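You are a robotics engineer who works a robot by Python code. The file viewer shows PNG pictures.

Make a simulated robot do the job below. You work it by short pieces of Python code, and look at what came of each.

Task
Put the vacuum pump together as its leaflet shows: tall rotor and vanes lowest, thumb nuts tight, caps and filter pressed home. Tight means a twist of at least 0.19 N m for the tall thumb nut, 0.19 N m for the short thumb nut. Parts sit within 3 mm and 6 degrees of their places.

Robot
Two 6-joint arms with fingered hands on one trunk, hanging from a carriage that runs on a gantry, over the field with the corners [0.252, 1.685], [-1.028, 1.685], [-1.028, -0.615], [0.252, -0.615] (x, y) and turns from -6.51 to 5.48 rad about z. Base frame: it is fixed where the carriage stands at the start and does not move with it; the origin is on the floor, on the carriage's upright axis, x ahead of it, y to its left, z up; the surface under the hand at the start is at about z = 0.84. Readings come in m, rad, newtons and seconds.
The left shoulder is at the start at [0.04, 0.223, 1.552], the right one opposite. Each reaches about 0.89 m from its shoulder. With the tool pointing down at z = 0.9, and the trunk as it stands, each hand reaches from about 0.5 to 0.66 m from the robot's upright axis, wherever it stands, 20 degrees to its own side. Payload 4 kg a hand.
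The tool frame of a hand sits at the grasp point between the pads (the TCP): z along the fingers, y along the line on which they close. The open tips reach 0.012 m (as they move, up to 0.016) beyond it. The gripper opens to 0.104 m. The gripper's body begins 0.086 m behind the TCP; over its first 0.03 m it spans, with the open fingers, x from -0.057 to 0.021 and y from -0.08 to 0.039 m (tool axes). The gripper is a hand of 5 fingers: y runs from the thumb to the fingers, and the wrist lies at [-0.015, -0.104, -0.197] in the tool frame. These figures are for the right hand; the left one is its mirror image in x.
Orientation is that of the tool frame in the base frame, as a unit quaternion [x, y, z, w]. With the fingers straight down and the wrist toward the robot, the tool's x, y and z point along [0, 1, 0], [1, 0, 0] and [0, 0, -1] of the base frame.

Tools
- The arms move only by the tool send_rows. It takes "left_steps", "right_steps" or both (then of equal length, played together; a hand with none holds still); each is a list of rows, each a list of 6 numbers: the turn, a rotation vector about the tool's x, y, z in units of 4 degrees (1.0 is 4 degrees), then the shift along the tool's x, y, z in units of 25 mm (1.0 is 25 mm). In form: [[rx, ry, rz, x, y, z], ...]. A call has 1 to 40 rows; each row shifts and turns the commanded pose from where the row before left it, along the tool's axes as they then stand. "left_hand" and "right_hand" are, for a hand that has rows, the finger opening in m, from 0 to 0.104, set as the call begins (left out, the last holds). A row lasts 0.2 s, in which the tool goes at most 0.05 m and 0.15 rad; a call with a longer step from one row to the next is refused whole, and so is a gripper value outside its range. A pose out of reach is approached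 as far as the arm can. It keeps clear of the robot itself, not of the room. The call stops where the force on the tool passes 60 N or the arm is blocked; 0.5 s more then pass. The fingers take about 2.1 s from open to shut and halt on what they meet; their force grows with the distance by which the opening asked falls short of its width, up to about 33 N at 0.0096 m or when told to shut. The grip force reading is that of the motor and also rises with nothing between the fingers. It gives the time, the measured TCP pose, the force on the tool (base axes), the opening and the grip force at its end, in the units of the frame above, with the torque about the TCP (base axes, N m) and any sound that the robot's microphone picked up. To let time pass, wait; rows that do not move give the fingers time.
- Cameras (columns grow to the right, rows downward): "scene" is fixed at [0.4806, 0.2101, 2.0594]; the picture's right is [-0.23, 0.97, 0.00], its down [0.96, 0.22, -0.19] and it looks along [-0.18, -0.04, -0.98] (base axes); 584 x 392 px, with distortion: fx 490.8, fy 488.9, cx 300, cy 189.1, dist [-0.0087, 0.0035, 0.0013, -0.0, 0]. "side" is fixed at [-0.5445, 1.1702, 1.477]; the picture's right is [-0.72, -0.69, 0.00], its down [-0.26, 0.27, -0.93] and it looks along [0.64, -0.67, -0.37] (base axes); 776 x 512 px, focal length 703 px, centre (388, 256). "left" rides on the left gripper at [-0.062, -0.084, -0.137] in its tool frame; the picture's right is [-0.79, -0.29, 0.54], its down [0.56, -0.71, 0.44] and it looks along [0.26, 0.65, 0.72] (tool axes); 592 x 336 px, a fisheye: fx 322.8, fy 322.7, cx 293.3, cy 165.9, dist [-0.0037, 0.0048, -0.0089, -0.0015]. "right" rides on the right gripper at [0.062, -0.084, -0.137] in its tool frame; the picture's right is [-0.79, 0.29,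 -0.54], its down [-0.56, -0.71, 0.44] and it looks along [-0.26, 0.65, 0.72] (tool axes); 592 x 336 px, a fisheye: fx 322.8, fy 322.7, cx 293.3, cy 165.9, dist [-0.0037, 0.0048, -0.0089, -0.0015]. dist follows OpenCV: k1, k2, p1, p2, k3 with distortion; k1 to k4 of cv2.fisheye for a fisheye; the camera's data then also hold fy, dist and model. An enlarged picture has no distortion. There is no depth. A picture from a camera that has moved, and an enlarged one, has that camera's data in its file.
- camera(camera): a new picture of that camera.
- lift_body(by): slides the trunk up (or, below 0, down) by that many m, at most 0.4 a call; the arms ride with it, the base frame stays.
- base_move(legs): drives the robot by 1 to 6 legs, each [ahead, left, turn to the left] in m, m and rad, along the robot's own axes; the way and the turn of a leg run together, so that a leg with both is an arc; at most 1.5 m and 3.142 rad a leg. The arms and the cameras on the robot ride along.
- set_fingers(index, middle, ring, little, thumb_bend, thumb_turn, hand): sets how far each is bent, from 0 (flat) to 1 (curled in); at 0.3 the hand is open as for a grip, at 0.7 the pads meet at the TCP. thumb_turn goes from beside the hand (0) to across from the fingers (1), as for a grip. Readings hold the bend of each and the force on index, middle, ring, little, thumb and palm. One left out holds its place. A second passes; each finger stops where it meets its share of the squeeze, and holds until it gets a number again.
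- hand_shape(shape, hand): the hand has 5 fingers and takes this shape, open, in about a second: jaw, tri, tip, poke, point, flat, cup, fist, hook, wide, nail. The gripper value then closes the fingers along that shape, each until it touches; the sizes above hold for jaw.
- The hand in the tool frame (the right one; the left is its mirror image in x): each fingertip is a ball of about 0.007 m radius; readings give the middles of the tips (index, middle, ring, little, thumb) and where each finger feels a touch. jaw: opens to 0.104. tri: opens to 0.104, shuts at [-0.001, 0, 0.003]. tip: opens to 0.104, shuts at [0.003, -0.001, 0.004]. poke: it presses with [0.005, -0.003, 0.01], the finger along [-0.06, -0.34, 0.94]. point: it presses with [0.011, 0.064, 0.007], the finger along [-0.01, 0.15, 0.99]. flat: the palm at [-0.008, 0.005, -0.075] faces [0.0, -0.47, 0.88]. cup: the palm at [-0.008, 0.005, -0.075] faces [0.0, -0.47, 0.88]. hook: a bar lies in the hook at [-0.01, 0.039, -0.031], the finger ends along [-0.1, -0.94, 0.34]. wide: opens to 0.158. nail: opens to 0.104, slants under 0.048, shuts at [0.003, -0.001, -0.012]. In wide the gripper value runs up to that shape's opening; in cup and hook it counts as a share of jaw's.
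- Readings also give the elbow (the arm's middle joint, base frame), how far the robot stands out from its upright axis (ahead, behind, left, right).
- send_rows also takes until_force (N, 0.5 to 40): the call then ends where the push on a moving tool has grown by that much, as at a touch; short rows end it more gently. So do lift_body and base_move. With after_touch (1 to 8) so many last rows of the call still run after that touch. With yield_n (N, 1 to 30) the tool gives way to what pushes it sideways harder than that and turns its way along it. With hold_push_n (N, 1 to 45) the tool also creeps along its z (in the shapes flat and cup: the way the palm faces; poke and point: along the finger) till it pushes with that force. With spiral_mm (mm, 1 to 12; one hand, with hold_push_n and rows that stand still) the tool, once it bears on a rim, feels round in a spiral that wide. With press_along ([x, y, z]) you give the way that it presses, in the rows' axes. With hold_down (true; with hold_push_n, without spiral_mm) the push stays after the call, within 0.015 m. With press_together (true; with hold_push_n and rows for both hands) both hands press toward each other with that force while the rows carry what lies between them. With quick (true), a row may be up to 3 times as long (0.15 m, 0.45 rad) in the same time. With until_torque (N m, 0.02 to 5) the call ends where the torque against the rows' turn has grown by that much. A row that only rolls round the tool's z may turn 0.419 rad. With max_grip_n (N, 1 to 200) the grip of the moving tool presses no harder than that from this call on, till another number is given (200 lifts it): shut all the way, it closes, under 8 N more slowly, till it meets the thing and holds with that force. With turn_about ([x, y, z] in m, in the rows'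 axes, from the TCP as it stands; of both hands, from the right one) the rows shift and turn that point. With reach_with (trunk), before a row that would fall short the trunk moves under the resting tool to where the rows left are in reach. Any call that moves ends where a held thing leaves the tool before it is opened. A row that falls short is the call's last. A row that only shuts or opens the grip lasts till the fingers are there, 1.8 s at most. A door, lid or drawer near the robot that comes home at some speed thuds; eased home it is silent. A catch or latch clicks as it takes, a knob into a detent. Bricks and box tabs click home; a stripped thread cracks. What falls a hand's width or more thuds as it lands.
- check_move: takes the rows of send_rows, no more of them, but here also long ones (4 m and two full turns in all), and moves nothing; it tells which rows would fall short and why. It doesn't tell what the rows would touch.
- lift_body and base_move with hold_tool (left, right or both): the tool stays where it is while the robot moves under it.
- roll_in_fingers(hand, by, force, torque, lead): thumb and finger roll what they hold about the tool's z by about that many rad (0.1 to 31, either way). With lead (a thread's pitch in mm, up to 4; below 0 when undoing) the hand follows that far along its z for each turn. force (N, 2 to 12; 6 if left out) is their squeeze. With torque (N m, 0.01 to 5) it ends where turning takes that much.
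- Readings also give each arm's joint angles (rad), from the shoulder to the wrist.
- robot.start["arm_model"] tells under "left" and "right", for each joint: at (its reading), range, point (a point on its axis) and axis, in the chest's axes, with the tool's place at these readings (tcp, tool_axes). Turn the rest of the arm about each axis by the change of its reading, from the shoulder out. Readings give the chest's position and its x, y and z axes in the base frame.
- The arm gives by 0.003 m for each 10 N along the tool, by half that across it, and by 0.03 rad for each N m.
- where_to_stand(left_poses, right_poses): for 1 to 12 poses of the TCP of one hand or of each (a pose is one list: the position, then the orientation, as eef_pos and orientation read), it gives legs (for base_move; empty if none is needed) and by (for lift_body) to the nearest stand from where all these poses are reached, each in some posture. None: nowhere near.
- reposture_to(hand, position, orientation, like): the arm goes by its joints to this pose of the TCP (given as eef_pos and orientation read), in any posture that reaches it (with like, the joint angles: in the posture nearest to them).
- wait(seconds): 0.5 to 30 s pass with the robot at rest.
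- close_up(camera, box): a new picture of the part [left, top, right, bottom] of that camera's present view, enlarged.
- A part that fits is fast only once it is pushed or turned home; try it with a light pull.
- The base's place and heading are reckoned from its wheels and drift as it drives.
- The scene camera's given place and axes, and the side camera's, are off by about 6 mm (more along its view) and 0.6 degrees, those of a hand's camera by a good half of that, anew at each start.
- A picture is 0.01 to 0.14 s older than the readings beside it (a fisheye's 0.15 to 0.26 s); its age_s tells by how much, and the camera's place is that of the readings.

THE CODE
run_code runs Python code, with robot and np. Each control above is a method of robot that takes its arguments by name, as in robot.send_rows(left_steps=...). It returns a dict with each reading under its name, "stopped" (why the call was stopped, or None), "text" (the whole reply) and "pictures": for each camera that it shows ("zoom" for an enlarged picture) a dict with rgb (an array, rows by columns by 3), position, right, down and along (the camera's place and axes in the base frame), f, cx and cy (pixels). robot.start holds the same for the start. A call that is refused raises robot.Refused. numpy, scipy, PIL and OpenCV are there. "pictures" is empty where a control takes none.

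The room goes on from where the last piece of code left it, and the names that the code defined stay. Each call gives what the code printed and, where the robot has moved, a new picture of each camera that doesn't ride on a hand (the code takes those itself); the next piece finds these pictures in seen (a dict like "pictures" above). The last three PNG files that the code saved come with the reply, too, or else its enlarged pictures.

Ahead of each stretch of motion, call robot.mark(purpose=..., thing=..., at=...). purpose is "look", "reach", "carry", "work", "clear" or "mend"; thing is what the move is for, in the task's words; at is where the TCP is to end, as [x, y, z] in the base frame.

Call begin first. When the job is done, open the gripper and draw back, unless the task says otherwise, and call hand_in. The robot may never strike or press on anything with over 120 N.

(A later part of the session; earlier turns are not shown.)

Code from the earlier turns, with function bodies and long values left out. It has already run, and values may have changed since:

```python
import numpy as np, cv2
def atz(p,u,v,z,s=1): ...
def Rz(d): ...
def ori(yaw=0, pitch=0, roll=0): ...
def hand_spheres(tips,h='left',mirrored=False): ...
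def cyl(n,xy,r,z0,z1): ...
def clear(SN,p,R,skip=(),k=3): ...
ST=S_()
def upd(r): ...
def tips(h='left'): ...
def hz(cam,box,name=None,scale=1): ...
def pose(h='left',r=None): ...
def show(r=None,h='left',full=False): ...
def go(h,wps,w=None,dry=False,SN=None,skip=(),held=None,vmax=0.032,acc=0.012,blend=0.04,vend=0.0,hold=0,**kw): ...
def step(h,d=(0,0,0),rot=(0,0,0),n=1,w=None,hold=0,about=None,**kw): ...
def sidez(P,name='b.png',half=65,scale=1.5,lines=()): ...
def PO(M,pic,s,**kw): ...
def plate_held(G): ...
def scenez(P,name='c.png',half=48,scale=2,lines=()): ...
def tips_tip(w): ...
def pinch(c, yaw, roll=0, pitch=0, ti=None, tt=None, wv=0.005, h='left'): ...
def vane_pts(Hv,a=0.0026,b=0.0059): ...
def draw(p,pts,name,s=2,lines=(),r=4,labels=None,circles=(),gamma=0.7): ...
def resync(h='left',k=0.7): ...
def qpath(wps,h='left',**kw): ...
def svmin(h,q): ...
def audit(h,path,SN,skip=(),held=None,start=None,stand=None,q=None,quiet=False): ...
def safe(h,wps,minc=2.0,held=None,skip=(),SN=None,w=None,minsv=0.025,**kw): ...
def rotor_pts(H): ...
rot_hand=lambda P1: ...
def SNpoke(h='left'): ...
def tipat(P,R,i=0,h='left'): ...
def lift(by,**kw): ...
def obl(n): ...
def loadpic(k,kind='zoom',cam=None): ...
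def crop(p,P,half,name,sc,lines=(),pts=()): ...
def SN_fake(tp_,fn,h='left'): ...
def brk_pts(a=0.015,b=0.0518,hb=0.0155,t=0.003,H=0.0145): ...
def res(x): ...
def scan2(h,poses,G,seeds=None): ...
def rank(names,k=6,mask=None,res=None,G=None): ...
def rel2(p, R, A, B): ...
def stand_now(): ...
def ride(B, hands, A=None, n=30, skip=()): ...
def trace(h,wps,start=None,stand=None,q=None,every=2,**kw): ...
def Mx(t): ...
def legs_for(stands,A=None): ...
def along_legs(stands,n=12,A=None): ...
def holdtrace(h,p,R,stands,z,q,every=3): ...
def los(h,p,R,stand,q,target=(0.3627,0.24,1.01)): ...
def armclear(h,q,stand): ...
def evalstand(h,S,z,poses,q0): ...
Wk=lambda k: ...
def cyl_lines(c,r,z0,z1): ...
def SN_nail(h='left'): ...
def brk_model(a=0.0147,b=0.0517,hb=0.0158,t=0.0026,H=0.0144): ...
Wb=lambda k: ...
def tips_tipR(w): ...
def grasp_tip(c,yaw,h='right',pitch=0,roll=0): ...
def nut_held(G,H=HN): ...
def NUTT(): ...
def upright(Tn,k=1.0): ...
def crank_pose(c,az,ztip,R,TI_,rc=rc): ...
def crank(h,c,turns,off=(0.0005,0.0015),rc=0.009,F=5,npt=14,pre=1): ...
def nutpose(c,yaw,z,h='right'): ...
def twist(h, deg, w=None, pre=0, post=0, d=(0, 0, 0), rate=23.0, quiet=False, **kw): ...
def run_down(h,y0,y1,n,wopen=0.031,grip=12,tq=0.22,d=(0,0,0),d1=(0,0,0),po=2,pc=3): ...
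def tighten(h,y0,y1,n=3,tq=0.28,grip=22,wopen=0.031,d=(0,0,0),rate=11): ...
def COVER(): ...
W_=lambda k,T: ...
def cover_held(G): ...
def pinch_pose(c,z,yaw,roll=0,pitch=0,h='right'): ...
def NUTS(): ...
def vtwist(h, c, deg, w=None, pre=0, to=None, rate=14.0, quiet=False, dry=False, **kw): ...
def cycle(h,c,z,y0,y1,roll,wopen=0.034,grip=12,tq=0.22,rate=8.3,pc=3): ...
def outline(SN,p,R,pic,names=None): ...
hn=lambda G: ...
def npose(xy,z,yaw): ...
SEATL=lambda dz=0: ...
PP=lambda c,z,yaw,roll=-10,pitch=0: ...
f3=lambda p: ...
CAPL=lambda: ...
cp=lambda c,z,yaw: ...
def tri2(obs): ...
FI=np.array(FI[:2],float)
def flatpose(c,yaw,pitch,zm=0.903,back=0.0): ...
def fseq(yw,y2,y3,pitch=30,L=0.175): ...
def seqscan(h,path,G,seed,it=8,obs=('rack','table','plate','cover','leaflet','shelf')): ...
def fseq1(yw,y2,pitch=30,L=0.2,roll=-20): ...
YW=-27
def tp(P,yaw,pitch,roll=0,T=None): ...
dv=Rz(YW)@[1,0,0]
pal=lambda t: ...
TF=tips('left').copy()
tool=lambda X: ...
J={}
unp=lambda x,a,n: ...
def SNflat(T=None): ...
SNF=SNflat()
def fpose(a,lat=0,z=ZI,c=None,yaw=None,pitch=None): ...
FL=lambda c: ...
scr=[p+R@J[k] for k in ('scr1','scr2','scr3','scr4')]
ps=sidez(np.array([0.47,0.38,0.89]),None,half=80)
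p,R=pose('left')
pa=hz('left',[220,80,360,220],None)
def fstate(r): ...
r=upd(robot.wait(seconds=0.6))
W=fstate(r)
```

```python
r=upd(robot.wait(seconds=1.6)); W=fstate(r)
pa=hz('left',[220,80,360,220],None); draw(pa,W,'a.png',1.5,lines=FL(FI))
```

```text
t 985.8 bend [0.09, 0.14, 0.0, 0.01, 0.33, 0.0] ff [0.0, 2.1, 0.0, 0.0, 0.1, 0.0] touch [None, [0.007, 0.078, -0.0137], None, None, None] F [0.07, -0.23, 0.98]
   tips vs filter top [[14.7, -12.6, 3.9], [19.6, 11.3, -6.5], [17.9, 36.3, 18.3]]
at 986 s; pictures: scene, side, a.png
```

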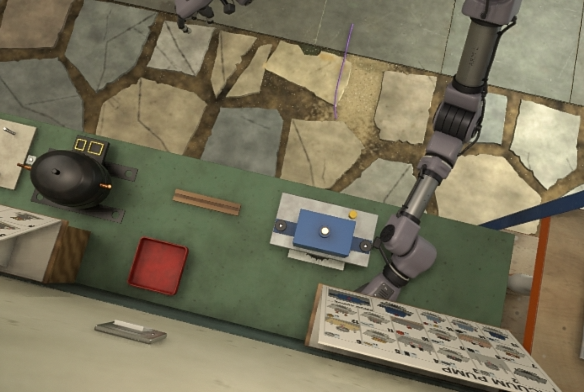

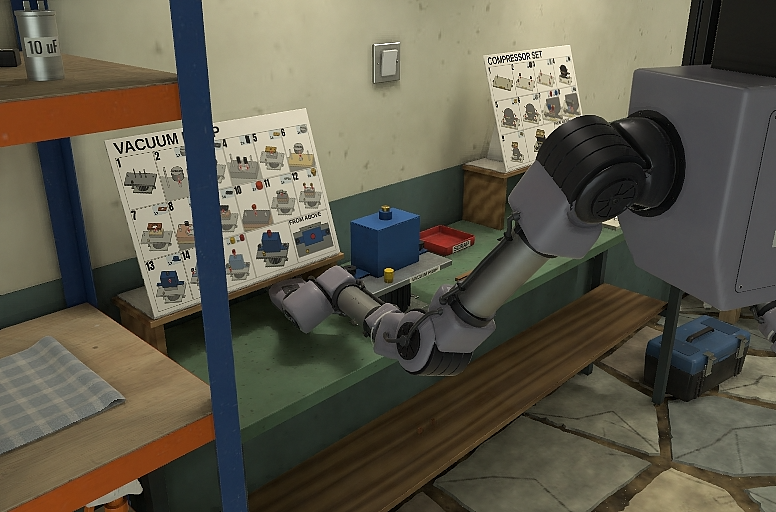

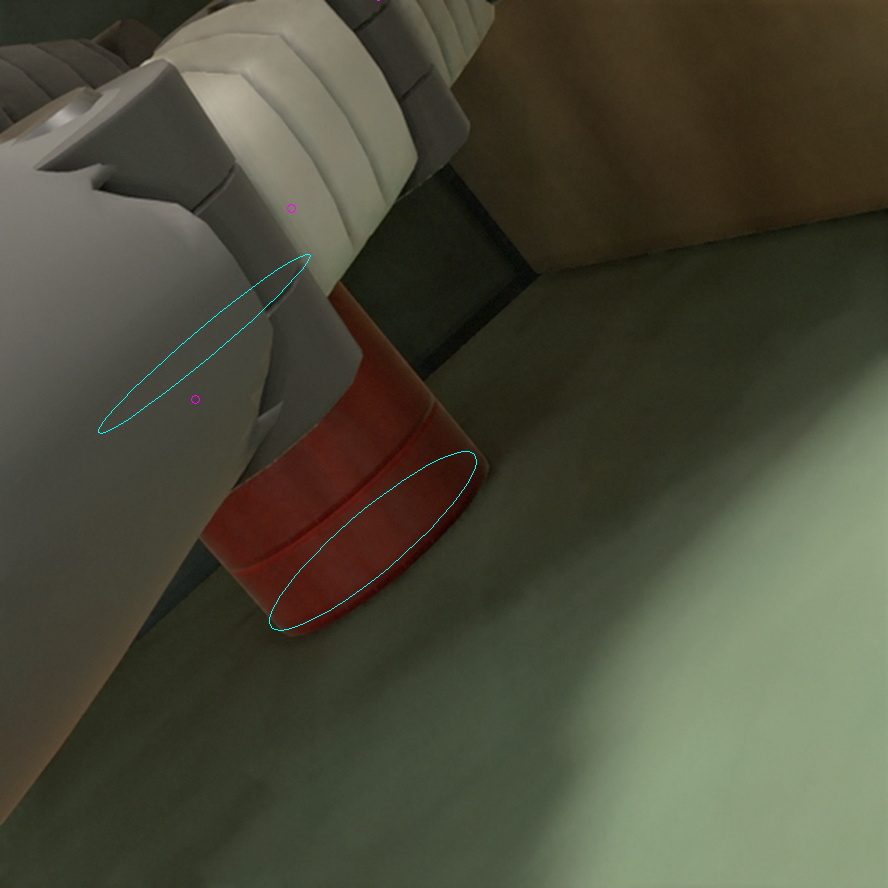

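```python
p,R=pose('left'); print('touch vs filter',np.round(1000*(Rz(-YW)@(p+R@np.array(r['left_touch'][1])-np.r_[FI,0.8675])),1))
r=go('left',[fpose(0.018-0.03,lat=-0.001)],vmax=0.004,acc=0.0015,hold=1); W=fstate(r)
Fc=FI-0.03*dv[:2]
pa=hz('left',[220,80,360,220],None); draw(pa,W,'a.png',1.5,lines=FL(Fc))
```

```text
touch vs filter [ 8.2  8.3 -1.5]
t 988.2 stop  | p [0.4833 0.3709 0.8135] ypr [-27.23  32.12   0.27] F [0.9, -0.5, 2.6] M [-0.07, -0.09, 0.01] w 0.0369 ff [0.8, 1.9, 0.0, 0.0, 0.1, 0.1]
  extra {'left_touch': [[-0.0108, 0.0777, -0.0162], [0.0083, 0.0768, -0.0153], None, None, None]}
  cur [0.4837 0.3708 0.8131] reading-cur mm [-0.4  0.1  0.4] deg [ 0.15 -0.21 -0.09]
t 988.2 bend [0.1, 0.15, 0.0, 0.0, 0.33, 0.0] ff [0.8, 1.9, 0.0, 0.0, 0.1, 0.1] touch [[-0.0108, 0.0777, -0.0162], [0.0083, 0.0768, -0.0153], None, None, None] F [0.9, -0.5, 2.6]
   tips vs filter top [[-15.1, -13.1, 2.7], [-10.2, 11.2, -6.6], [-12.1, 36.3, 18.3]]
at 988 s; pictures: scene, side, a.png
```

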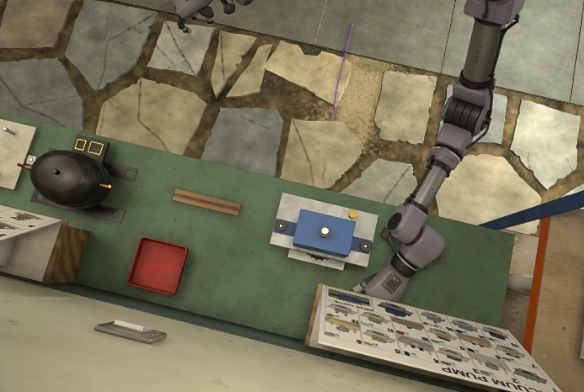

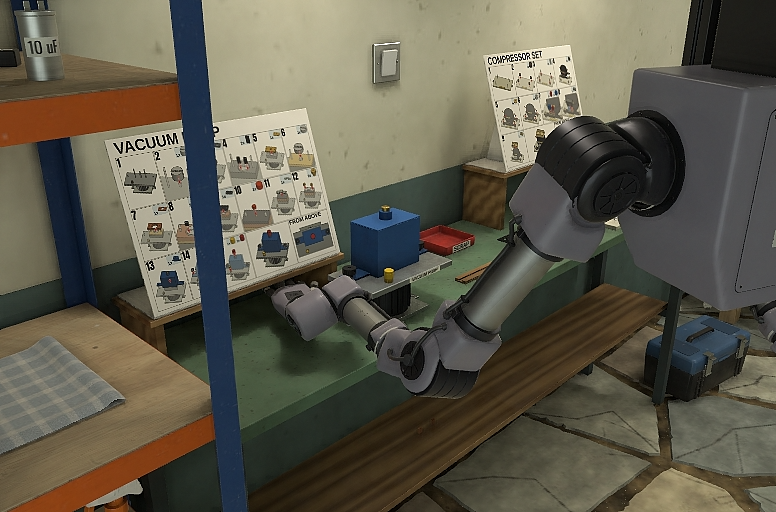

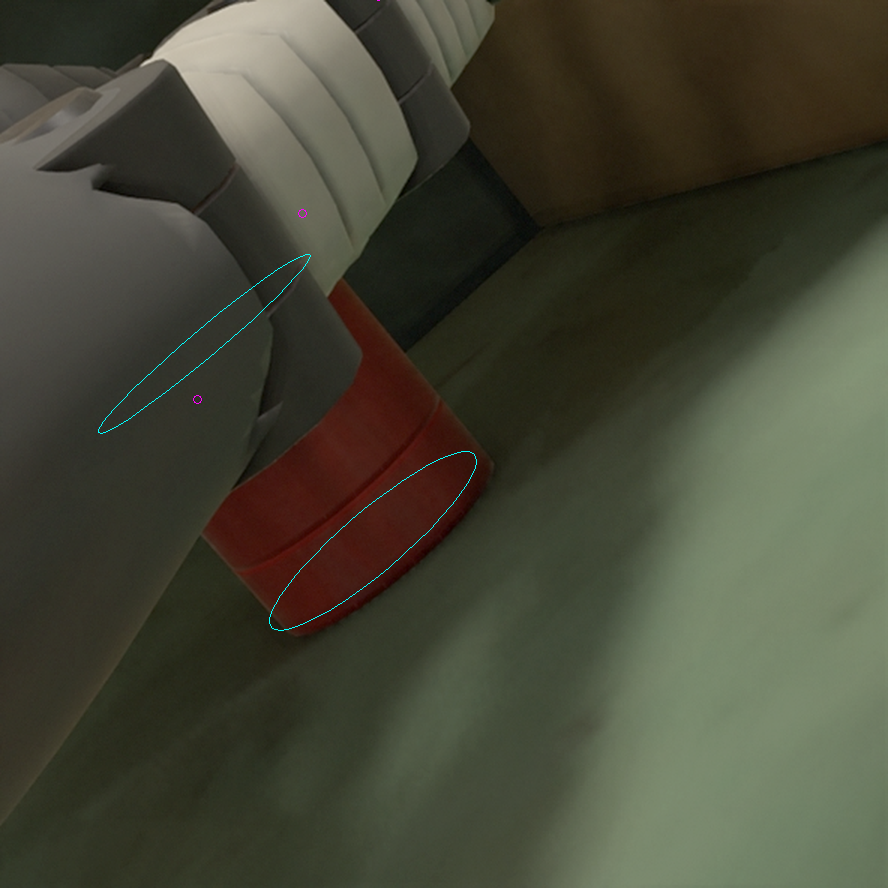

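```python
SNL44=hand_spheres(tips_tip(0.046),'left')
for L in (0.17,0.185,0.2):
    c=FI-L*dv[:2]
    for y2 in (-10,0,15):
        print(L,np.round(c,3),y2,[clear(SNL44,*PP(c,z,y2,-20),skip=('filter','table'),k=2) for z in (0.86,0.90)])
go('left',[fpose(0.018-0.19,lat=-0.001)],vmax=0.01,acc=0.002,dry='check',SN=SNflat(tips('left')),skip=('filter',))
```

```text
0.17 [0.404 0.41 ] -10 [[(8.5, 'shelf', 'r0'), (12.9, 'leaflet', 'm0')], [(8.7, 'shelf', 'i1'), (11.7, 'leaflet', 'i1')]]
0.17 [0.404 0.41 ] 0 [[(16.3, 'shelf', 'm0'), (19.2, 'leaflet', 'm0')], [(9.2, 'shelf', 'i1'), (12.3, 'leaflet', 'i1')]]
0.17 [0.404 0.41 ] 15 [[(21.2, 'shelf', 'i0'), (28.8, 'leaflet', 'i0')], [(12.5, 'shelf', 'i1'), (15.4, 'leaflet', 'i1')]]
0.185 [0.39  0.417] -10 [[(21.8, 'shelf', 'r0'), (25.9, 'leaflet', 'm0')], [(22.0, 'shelf', 'i1'), (24.8, 'leaflet', 'i1')]]
0.185 [0.39  0.417] 0 [[(29.6, 'shelf', 'i0'), (32.3, 'leaflet', 'm0')], [(22.6, 'shelf', 'i1'), (25.3, 'leaflet', 'i1')]]
0.185 [0.39  0.417] 15 [[(33.9, 'shelf', 'i0'), (41.4, 'leaflet', 'i0')], [(25.9, 'shelf', 'i1'), (28.6, 'leaflet', 'i1')]]
0.2 [0.377 0.424] -10 [[(35.2, 'shelf', 'r0'), (39.1, 'leaflet', 'm0')], [(35.4, 'shelf', 'i1'), (38.0, 'leaflet', 'i1')]]
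0.2 [0.377 0.424] 0 [[(42.5, 'shelf', 'i0'), (45.6, 'leaflet', 'm0')], [(36.0, 'shelf', 'i1'), (38.5, 'leaflet', 'i1')]]
0.2 [0.377 0.424] 15 [[(46.3, 'shelf', 'i0'), (54.0, 'leaflet', 'i0')], [(39.2, 'shelf', 'i1'), (41.8, 'leaflet', 'i1')]]
rows 21 ik err 0.0000 margin 0.55 dq 0.04 sv 0.050@20 clear [(13.2, 'table', 'mT', 0), (14.9, 'shelf', 'palm', 0), (27.8, 'plate', 'cam', 0), (29.7, 'leaflet', 'palm', 0)] arm (34.6, 'table', 'arm')
every row is in reach
at 988 s; pictures: scene, side
```

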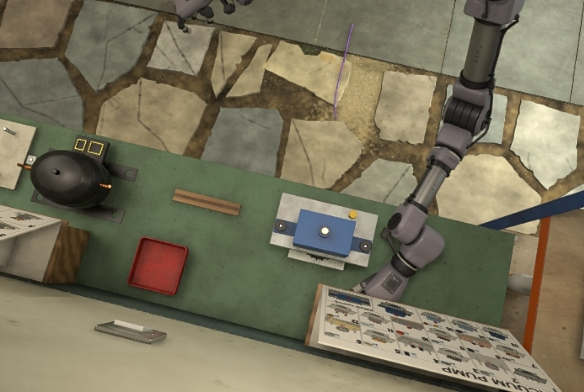

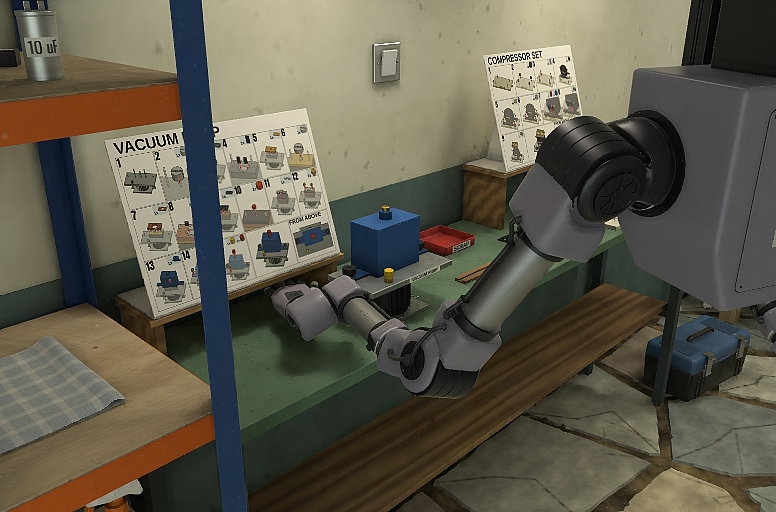

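```python
L=0.195
robot.mark(purpose='work',thing='filter',at=f3(fpose(0.018-L,lat=-0.001)[0]))
r=go('left',[fpose(0.018-L,lat=-0.001)],vmax=0.008,acc=0.0015,hold=1); W=fstate(r)
Fc=FI-L*dv[:2]
pa=hz('left',[220,80,360,220],None); draw(pa,W,'a.png',1.5,lines=FL(Fc))
pc_=scenez(np.r_[Fc,0.86],None,half=40); draw(pc_,W,'c.png',2,lines=FL(Fc))
```

```text
t 993.8 stop  | p [0.3363 0.4452 0.8134] ypr [-27.2   32.06   0.16] F [0.4, -0.3, 3.2] M [-0.06, -0.12, 0.06] w 0.0369 ff [1.3, 2.1, 0.0, 0.1, 0.0, 0.0]
  extra {'left_touch': [[-0.0104, 0.0778, -0.0158], [0.0075, 0.0774, -0.017], None, None, None]}
  cur [0.3367 0.4457 0.8131] reading-cur mm [-0.4 -0.5  0.3] deg [ 0.09 -0.12 -0.11]
t 993.8 bend [0.1, 0.15, 0.0, 0.0, 0.33, 0.0] ff [1.3, 2.1, 0.0, 0.1, 0.0, 0.0] touch [[-0.0104, 0.0778, -0.0158], [0.0075, 0.0774, -0.017], None, None, None] F [0.4, -0.3, 3.2]
   tips vs filter top [[-180.1, -13.1, 2.7], [-175.5, 10.9, -7.8], [-177.1, 36.3, 18.3]]
at 994 s; pictures: scene, side, a.png, c.png
```

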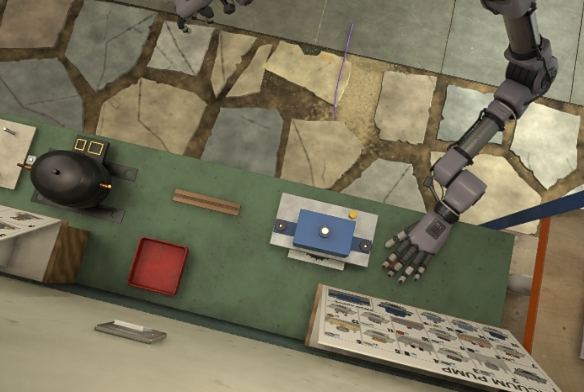

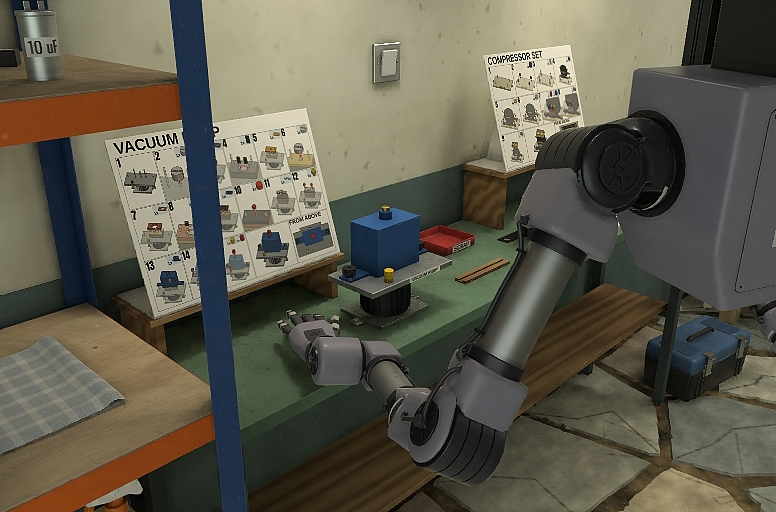

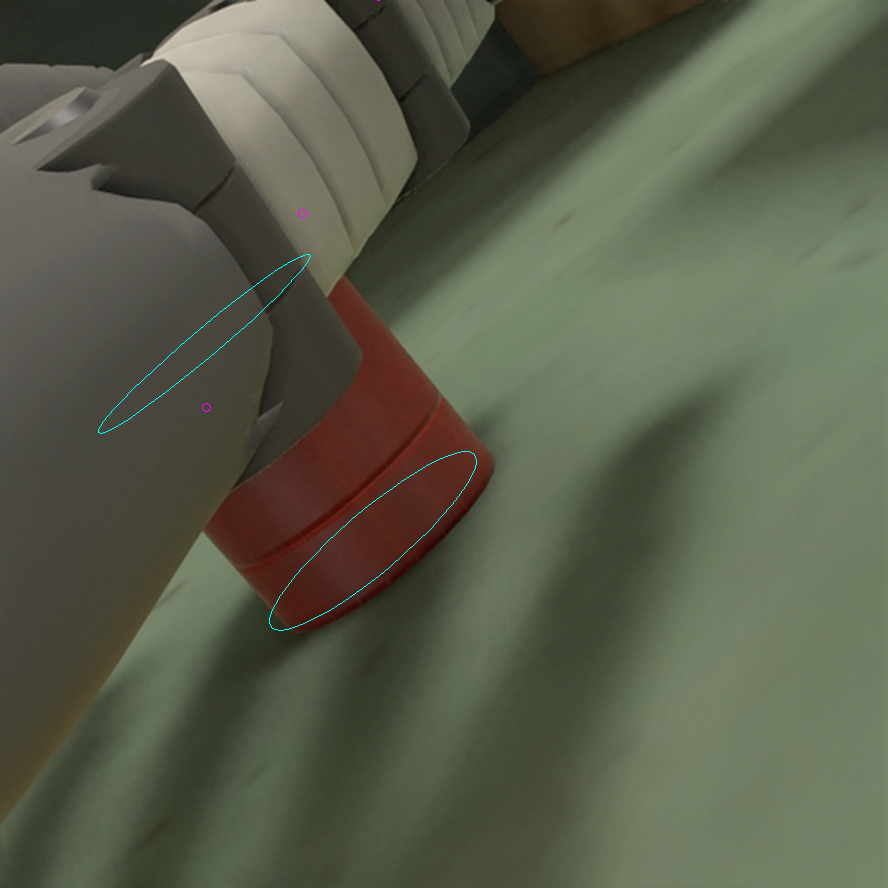

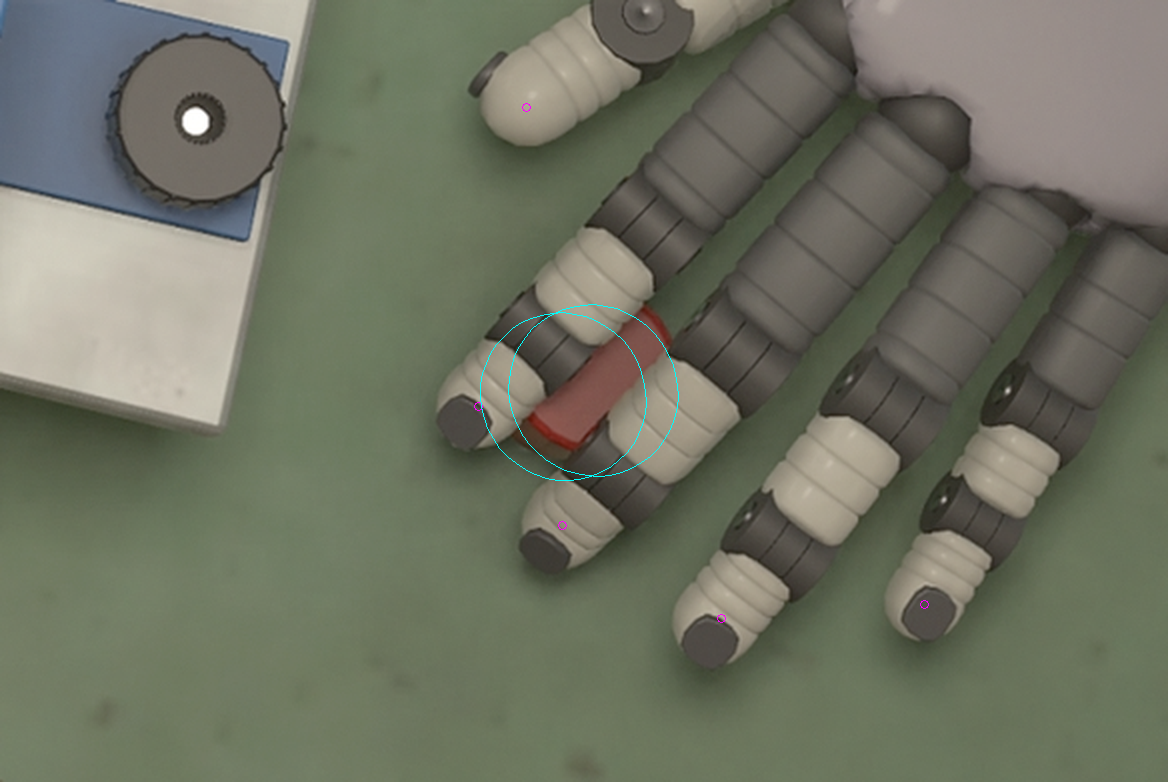

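```python
Fc=atz(pc_,596,377,0.8675,2)[:2]; print(Fc)
cyl('filter',Fc,0.014,0.8405,0.8675)
p0,Ra=pose('left')
wU=[(p0+0.005*dv+[0,0,0.018],Ra),(np.array([0.338,0.443,0.897]),ori(-22,12,-5))]
go('left',wU,dry='check',SN=SNflat(tips('left')),vmax=0.02,acc=0.006)
q=trace('left',wU+[PP(Fc,0.888,-8,-20),PP(Fc,0.86,-8,-20)],vmax=0.02,acc=0.006)
print(clear(hand_spheres(tips_tip(0.104),'left'),*wU[-1]),clear(SNF,*wU[-1]))
```

```text
[0.379  0.4215]
rows 10 ik err 0.0000 margin 0.52 dq 0.10 sv 0.050@0 clear [(-6.2, 'filter', 'm1', 0), (13.1, 'table', 'mT', 0), (24.0, 'shelf', 'rT', 9), (26.8, 'leaflet', 'rT', 9)] arm (57.2, 'table', 'arm')
every row is in reach
0 [0.338 0.445 0.817] [-27.  32.  -0.] [-0.28  0.58  1.75  0.38 -0.24  0.19] e 0.0000 m 0.75 sv 0.050 elbow [-0.13  0.63  0.98]
2 [0.34  0.444 0.838] [-26.  29.  -1.] [-0.28  0.63  1.81  0.35 -0.35  0.29] e 0.0000 m 0.70 sv 0.065 elbow [-0.12  0.64  0.99]
4 [0.34  0.443 0.862] [-24.  23.  -3.] [-0.25  0.7   1.9   0.4  -0.55  0.37] e 0.0000 m 0.61 sv 0.087 elbow [-0.1   0.66  1.01]
6 [0.339 0.443 0.883] [-23.  16.  -4.] [-0.2   0.77  1.97  0.5  -0.76  0.42] e 0.0000 m 0.55 sv 0.088 elbow [-0.08  0.66  1.02]
8 [0.347 0.439 0.895] [-19.  10.  -9.] [-0.1   0.78  1.95  0.6  -0.93  0.45] e 0.0000 m 0.56 sv 0.088 elbow [-0.06  0.65  1.02]
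10 [0.362 0.433 0.893] [-14.   6. -14.] [ 0.    0.74  1.88  0.66 -1.03  0.48] e 0.0000 m 0.63 sv 0.097 elbow [-0.04  0.63  1.01]
12 [0.376 0.428 0.886] [ -9.   2. -18.] [ 0.1   0.69  1.79  0.7  -1.1   0.5 ] e 0.0000 m 0.73 sv 0.107 elbow [-0.02  0.61  1.01]
14 [0.381 0.426 0.866] [ -8.   0. -20.] [ 0.12  0.64  1.72  0.7  -1.09  0.48] e 0.0000 m 0.80 sv 0.116 elbow [-0.02  0.6   1.  ]
15 [0.381 0.426 0.862] [ -8.   0. -20.] [ 0.12  0.64  1.71  0.7  -1.08  0.47] e 0.0000 m 0.81 sv 0.117 elbow [-0.02  0.6   1.  ]
[(32.3, 'filter', 'iT'), (34.5, 'table', 'tT'), (52.6, 'plate', 'i2')] [(23.2, 'shelf', 'mT'), (26.3, 'leaflet', 'mT'), (32.9, 'nutSL', 't')]
at 994 s; pictures: scene, side
```

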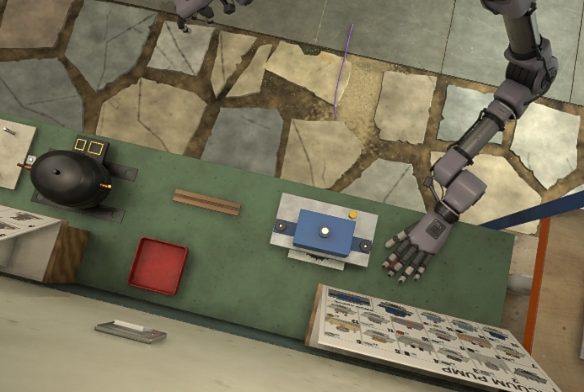

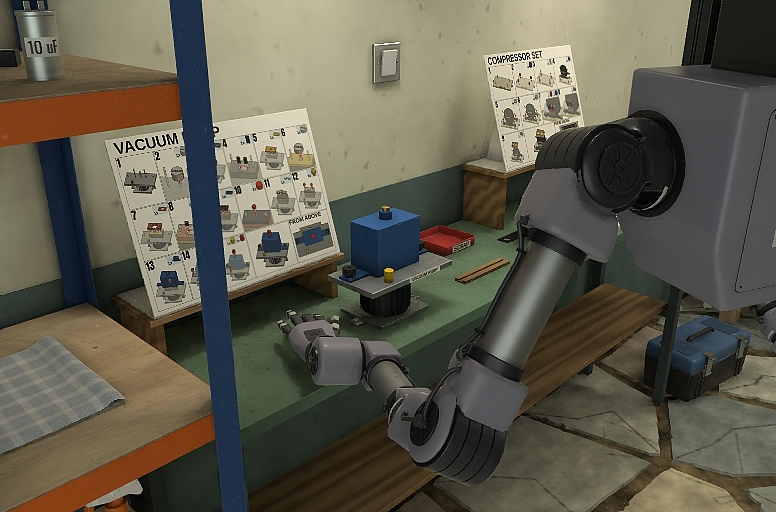

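```python
robot.mark(purpose='reach',thing='filter',at=f3(PP(Fc,0.860,-8,-20)[0]))
r=go('left',wU,vmax=0.02,acc=0.006)
assert not r['stopped']
r=upd(robot.hand_shape(shape='tip',hand='left')); show(r,'left'); print(r['left_bend'])
pc_=scenez(np.r_[Fc,0.86],'c.png',half=30,lines=FL(Fc))
pa=hz('left',[211,100,447,336],None); draw(pa,[],'a.png',1.5,lines=FL(Fc))
```

```text
t 996.2 stop  | p [0.3362 0.442  0.8971] ypr [-22.05  12.16  -5.02] F [0.2, -1.1, 0.2] M [0.0, 0.0, 0.0] w 0.0382 ff [0.0, 0.0, 0.0, 0.1, 0.0, 0.0]
  cur [0.338 0.443 0.897] reading-cur mm [-1.8 -1.   0.1] deg [-0.08 -0.14 -0.06]
t 997.1 stop  | p [0.3362 0.4421 0.8969] ypr [-22.05  12.16  -5.02] F [0.4, 0.0, -0.8] M [0.02, -0.01, 0.0] w 0.1 ff [0.1, 0.1, 0.1, 0.1, 0.1, 0.1]
[0.3, 0.9, 0.93, 0.93, 0.04, 0.91]
at 997 s; pictures: scene, side, c.png, a.png
```

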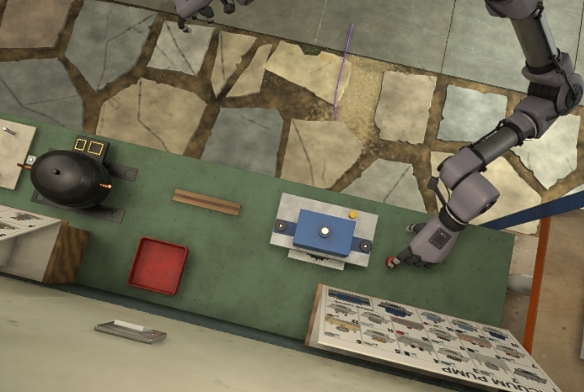

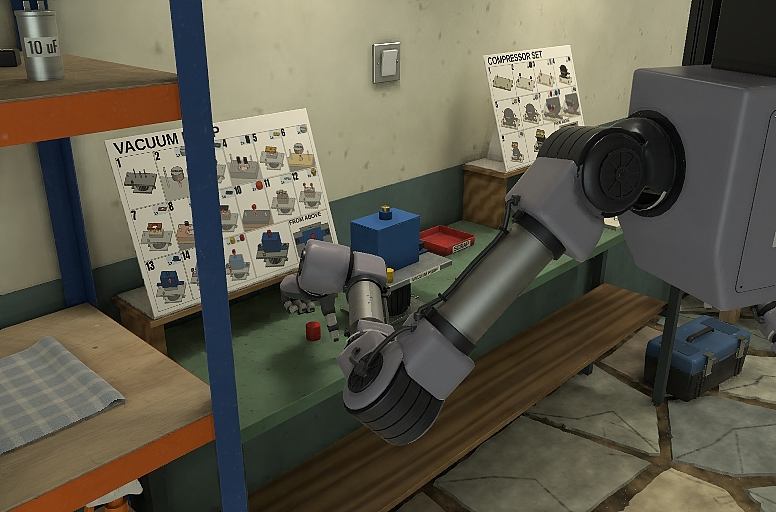

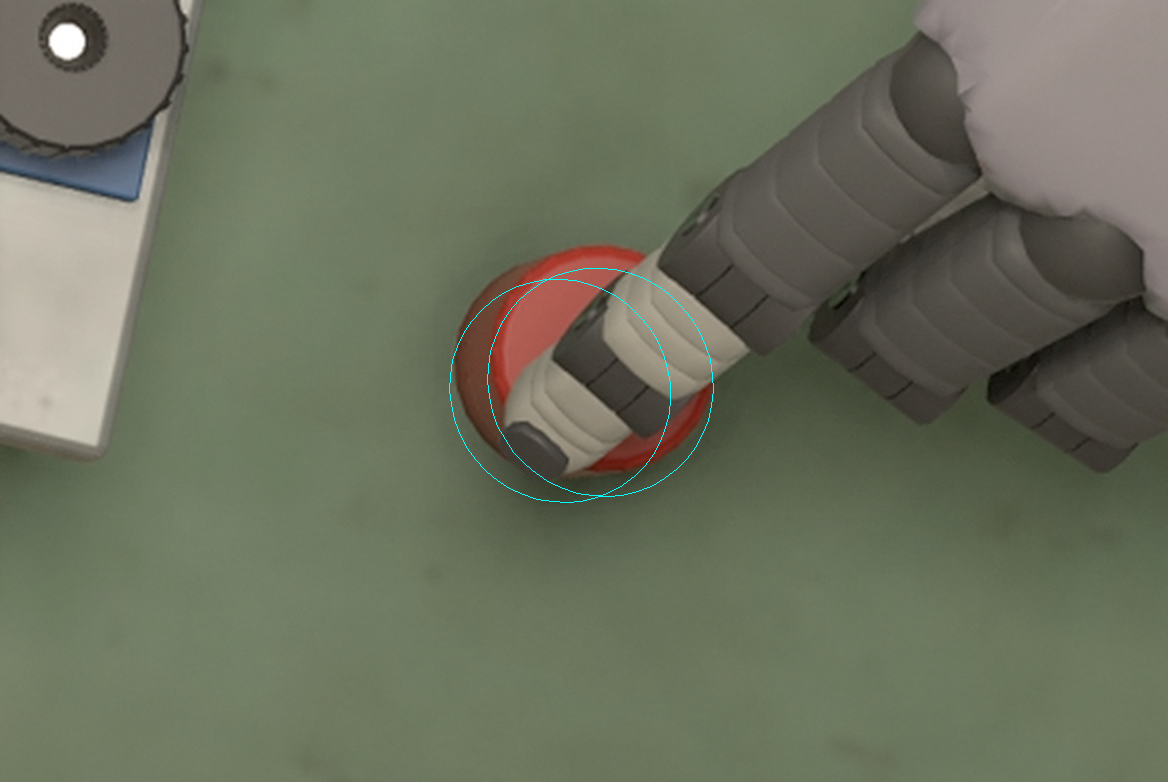

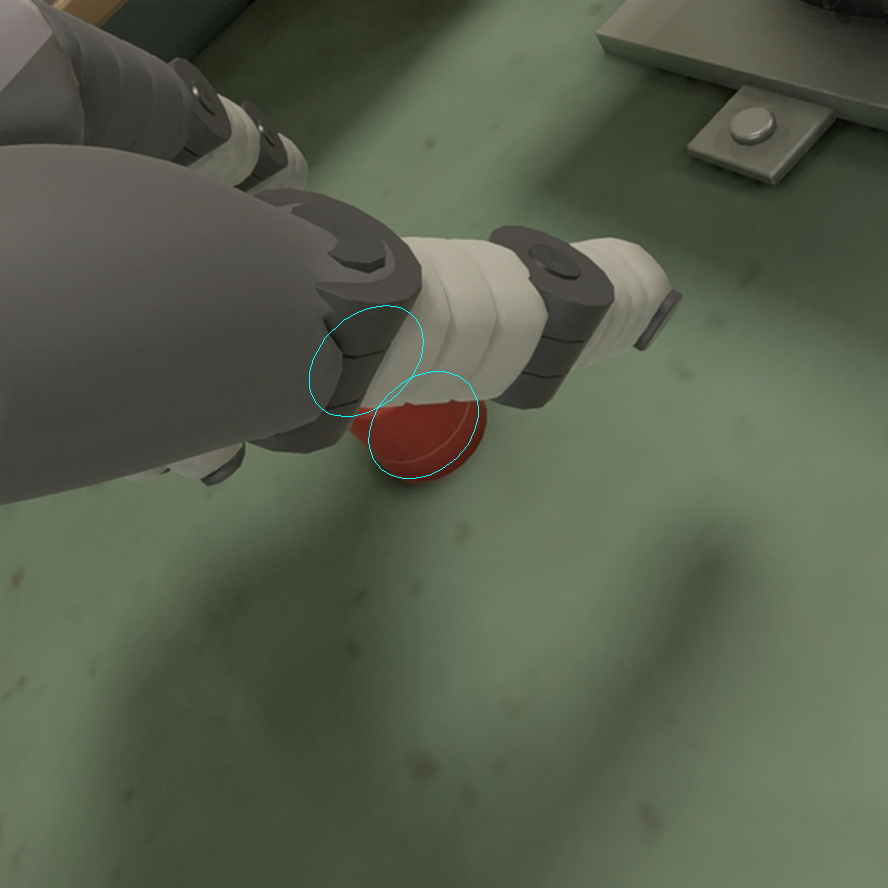

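```python
Fc=atz(pc_,603,359,0.8675,2)[:2]; print(Fc); cyl('filter',Fc,0.014,0.8405,0.8675)
resync('left',0.5)
wH=[PP((Fc[0]-0.008,Fc[1]+0.003),0.893,-12,-16,3),PP(Fc,0.882,-8,-20)]
go('left',wH,dry=True,SN=SNL44,vmax=0.014,acc=0.006)
robot.mark(purpose='reach',thing='filter',at=f3(PP(Fc,0.858,-8,-20)[0]))
r=go('left',wH,w=0.046,vmax=0.014,acc=0.006,hold=2,max_grip_n=16)
p,R=pose('left'); W=[p+R@t for t in tips('left')]
pc_=scenez(np.r_[Fc,0.86],None,half=30); draw(pc_,W,'c.png',2,lines=FL(Fc))
pa=hz('left',[250,160,390,300],None); draw(pa,W,'a.png',1.5,lines=FL(Fc))
ps=sidez(np.r_[Fc,0.87],None,half=35); draw(ps,W,'b.png',1.5,lines=FL(Fc))
```

```text
[0.3762 0.4212]
rows 11 ik err 0.0000 margin 0.52 dq 0.04 sv 0.081@0 clear [(13.5, 'filter', 'tT', 10), (33.5, 'table', 'tT', 10), (36.7, 'shelf', 'i1', 10), (40.6, 'leaflet', 'r0', 10)] arm (72.9, 'rack', 'arm')
t 1000.0 stop  | p [0.3778 0.4243 0.884 ] ypr [ -8.08  -0.06 -19.92] F [0.3, 0.0, 0.9] M [0.03, 0.0, -0.01] w 0.0448 ff [0.0, 0.0, 0.0, 0.0, 0.1, 0.0]
  extra {'left_mean force': [0.06, -0.12, -0.13]}
  cur [0.378  0.4253 0.8843] reading-cur mm [-0.2 -1.  -0.3] deg [ 0.09  0.05 -0.08]
at 1000 s; pictures: scene, side, c.png, a.png, b.png
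```

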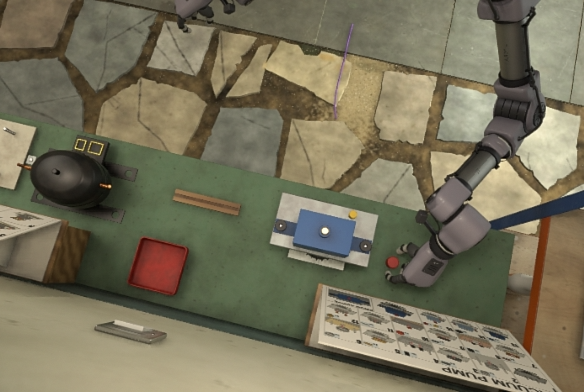

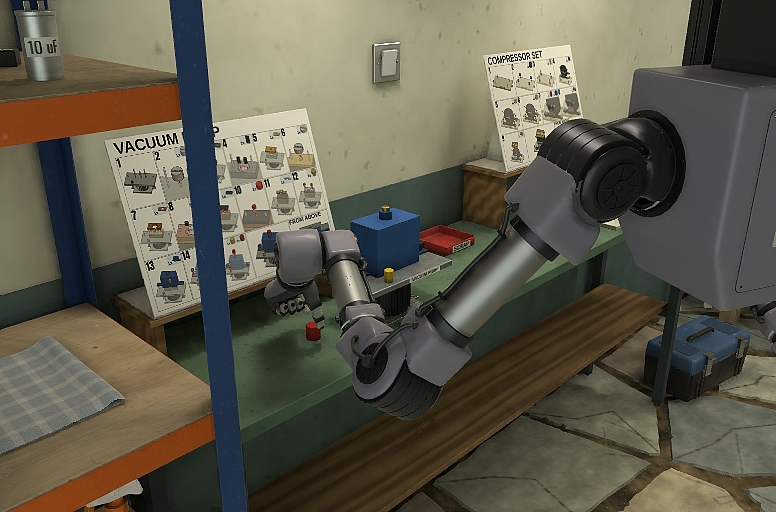

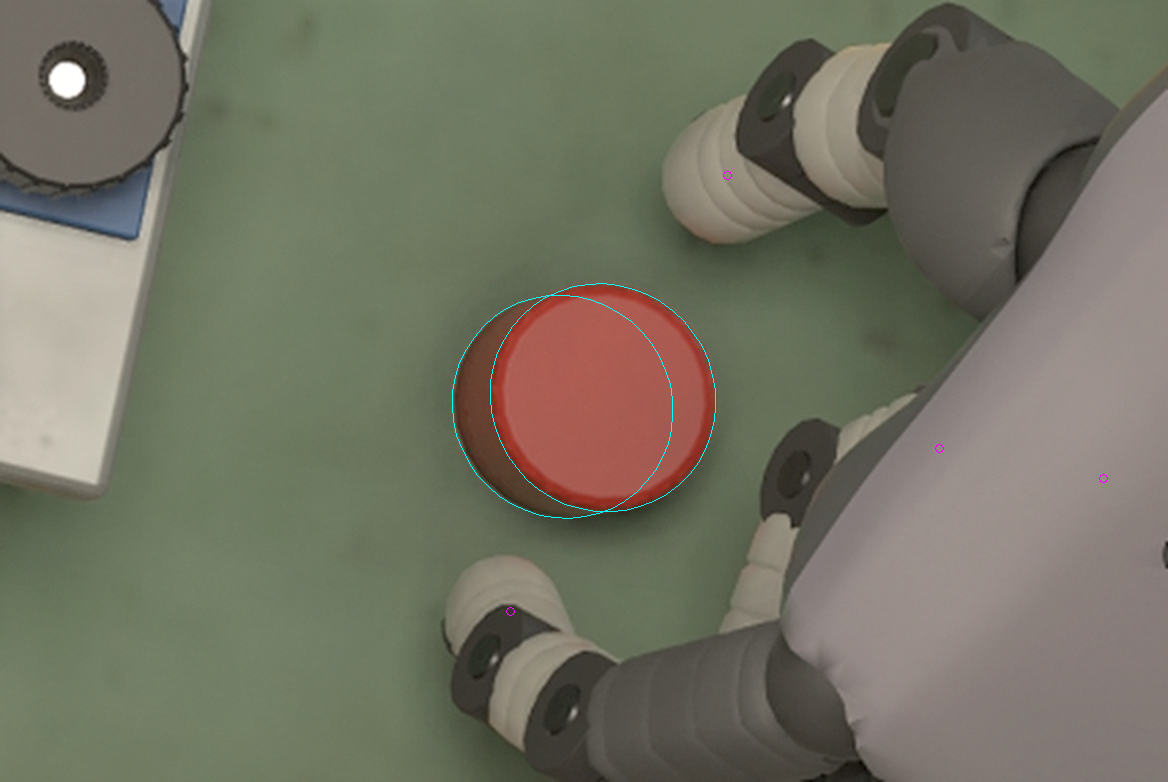

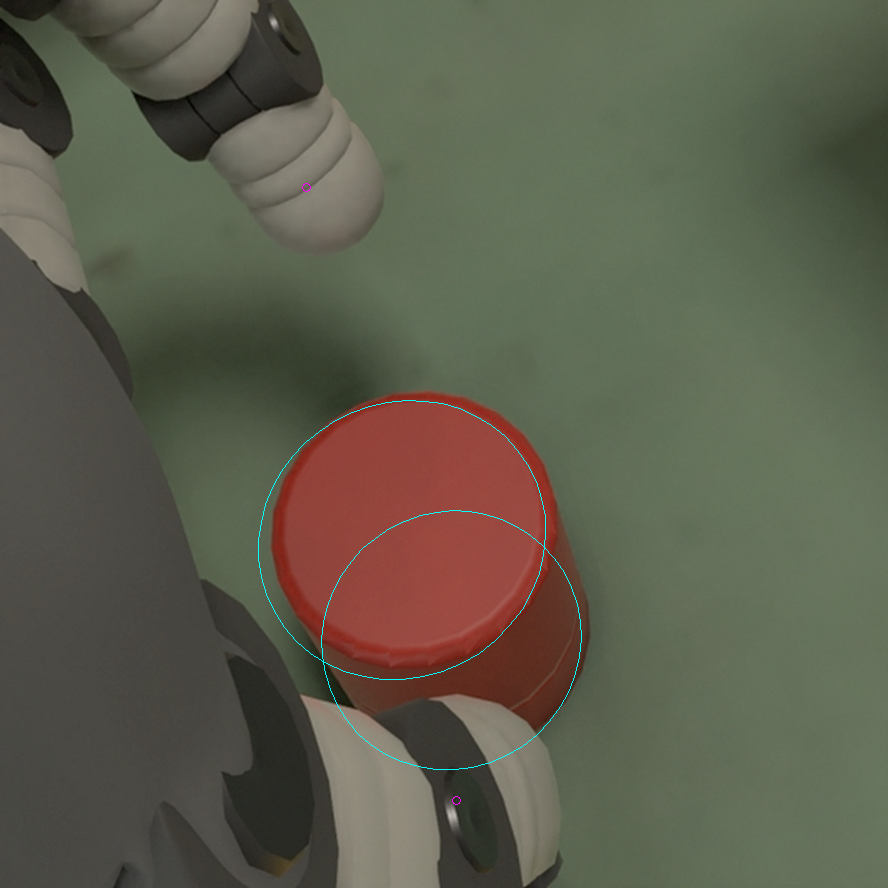

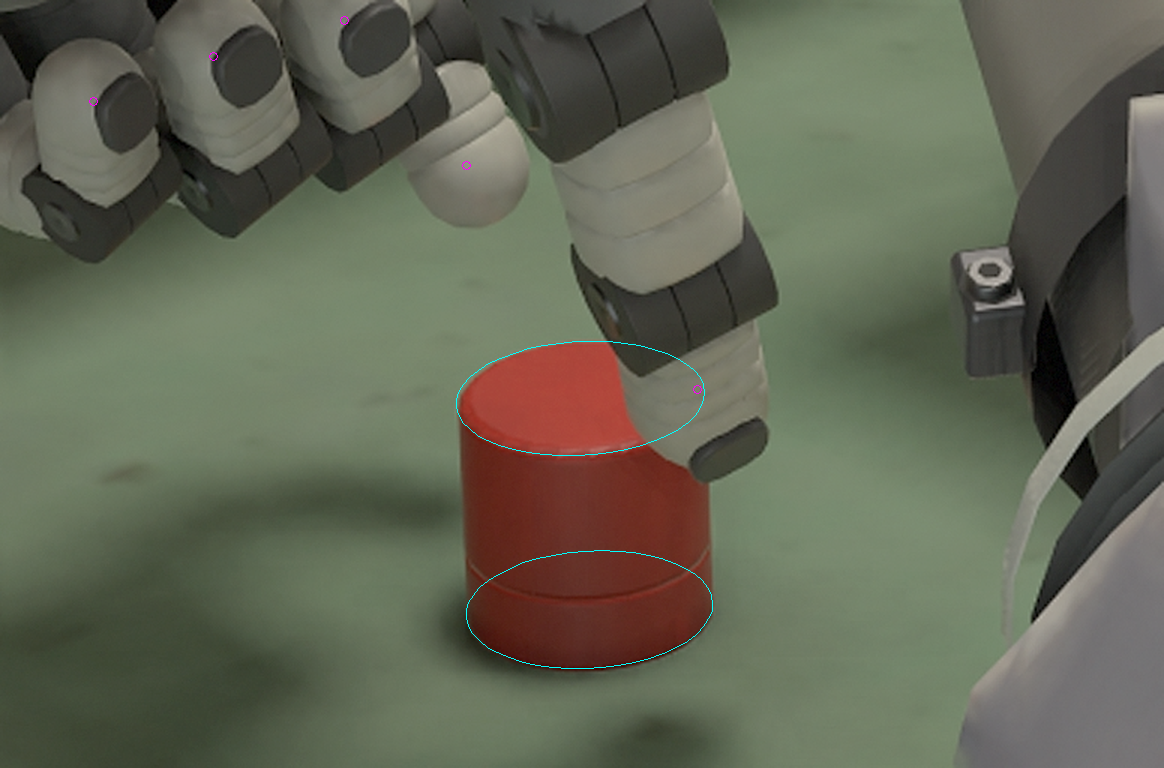

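```python
r=go('left',[PP(Fc+[0.0003,-0.0004],0.858,-8,-20)],vmax=0.007,acc=0.004,until_force=3)
assert not r['stopped']
r=step('left',d=(0,0,0),n=1,w=0.0,hold=4,max_grip_n=16)
p,R=pose('left'); W=[p+R@t for t in tips('left')]
pc_=scenez(np.r_[Fc,0.86],None,half=30); draw(pc_,W,'c.png',2,lines=FL(Fc))
pa=hz('left',[250,160,390,300],None); draw(pa,W,'a.png',1.5,lines=FL(Fc))
ps=sidez(np.r_[Fc,0.86],None,half=35); draw(ps,W,'b.png',1.5,lines=FL(Fc))
```

```text
t 1001.7 stop  | p [0.3779 0.4246 0.8599] ypr [ -8.08  -0.07 -19.76] F [1.0, 0.0, 0.5] M [-0.02, 0.01, 0.01] w 0.0449 ff [0.1, 0.0, 0.0, 0.0, 0.0, 0.0]
  cur [0.3783 0.4249 0.8603] reading-cur mm [-0.4 -0.3 -0.4] deg [ 0.25  0.04 -0.08]
t 1003.8 stop  | p [0.378  0.4244 0.8601] ypr [ -8.08  -0.07 -19.76] F [0.1, 2.0, -0.7] M [-0.01, 0.03, -0.01] w 0.0235 ff [14.2, 0.0, 0.0, 0.0, 14.2, 0.1]
  extra {'left_mean force': [0.02, -0.05, 0.18], 'left_touch': [[-0.0059, 0.0124, 0.0027], None, None, None, [0.0003, -0.0146, 0.0022]]}
  cur [0.3783 0.4249 0.8603] reading-cur mm [-0.3 -0.5 -0.2] deg [ 0.25  0.04 -0.08]
at 1004 s; pictures: scene, side, c.png, a.png, b.png
```

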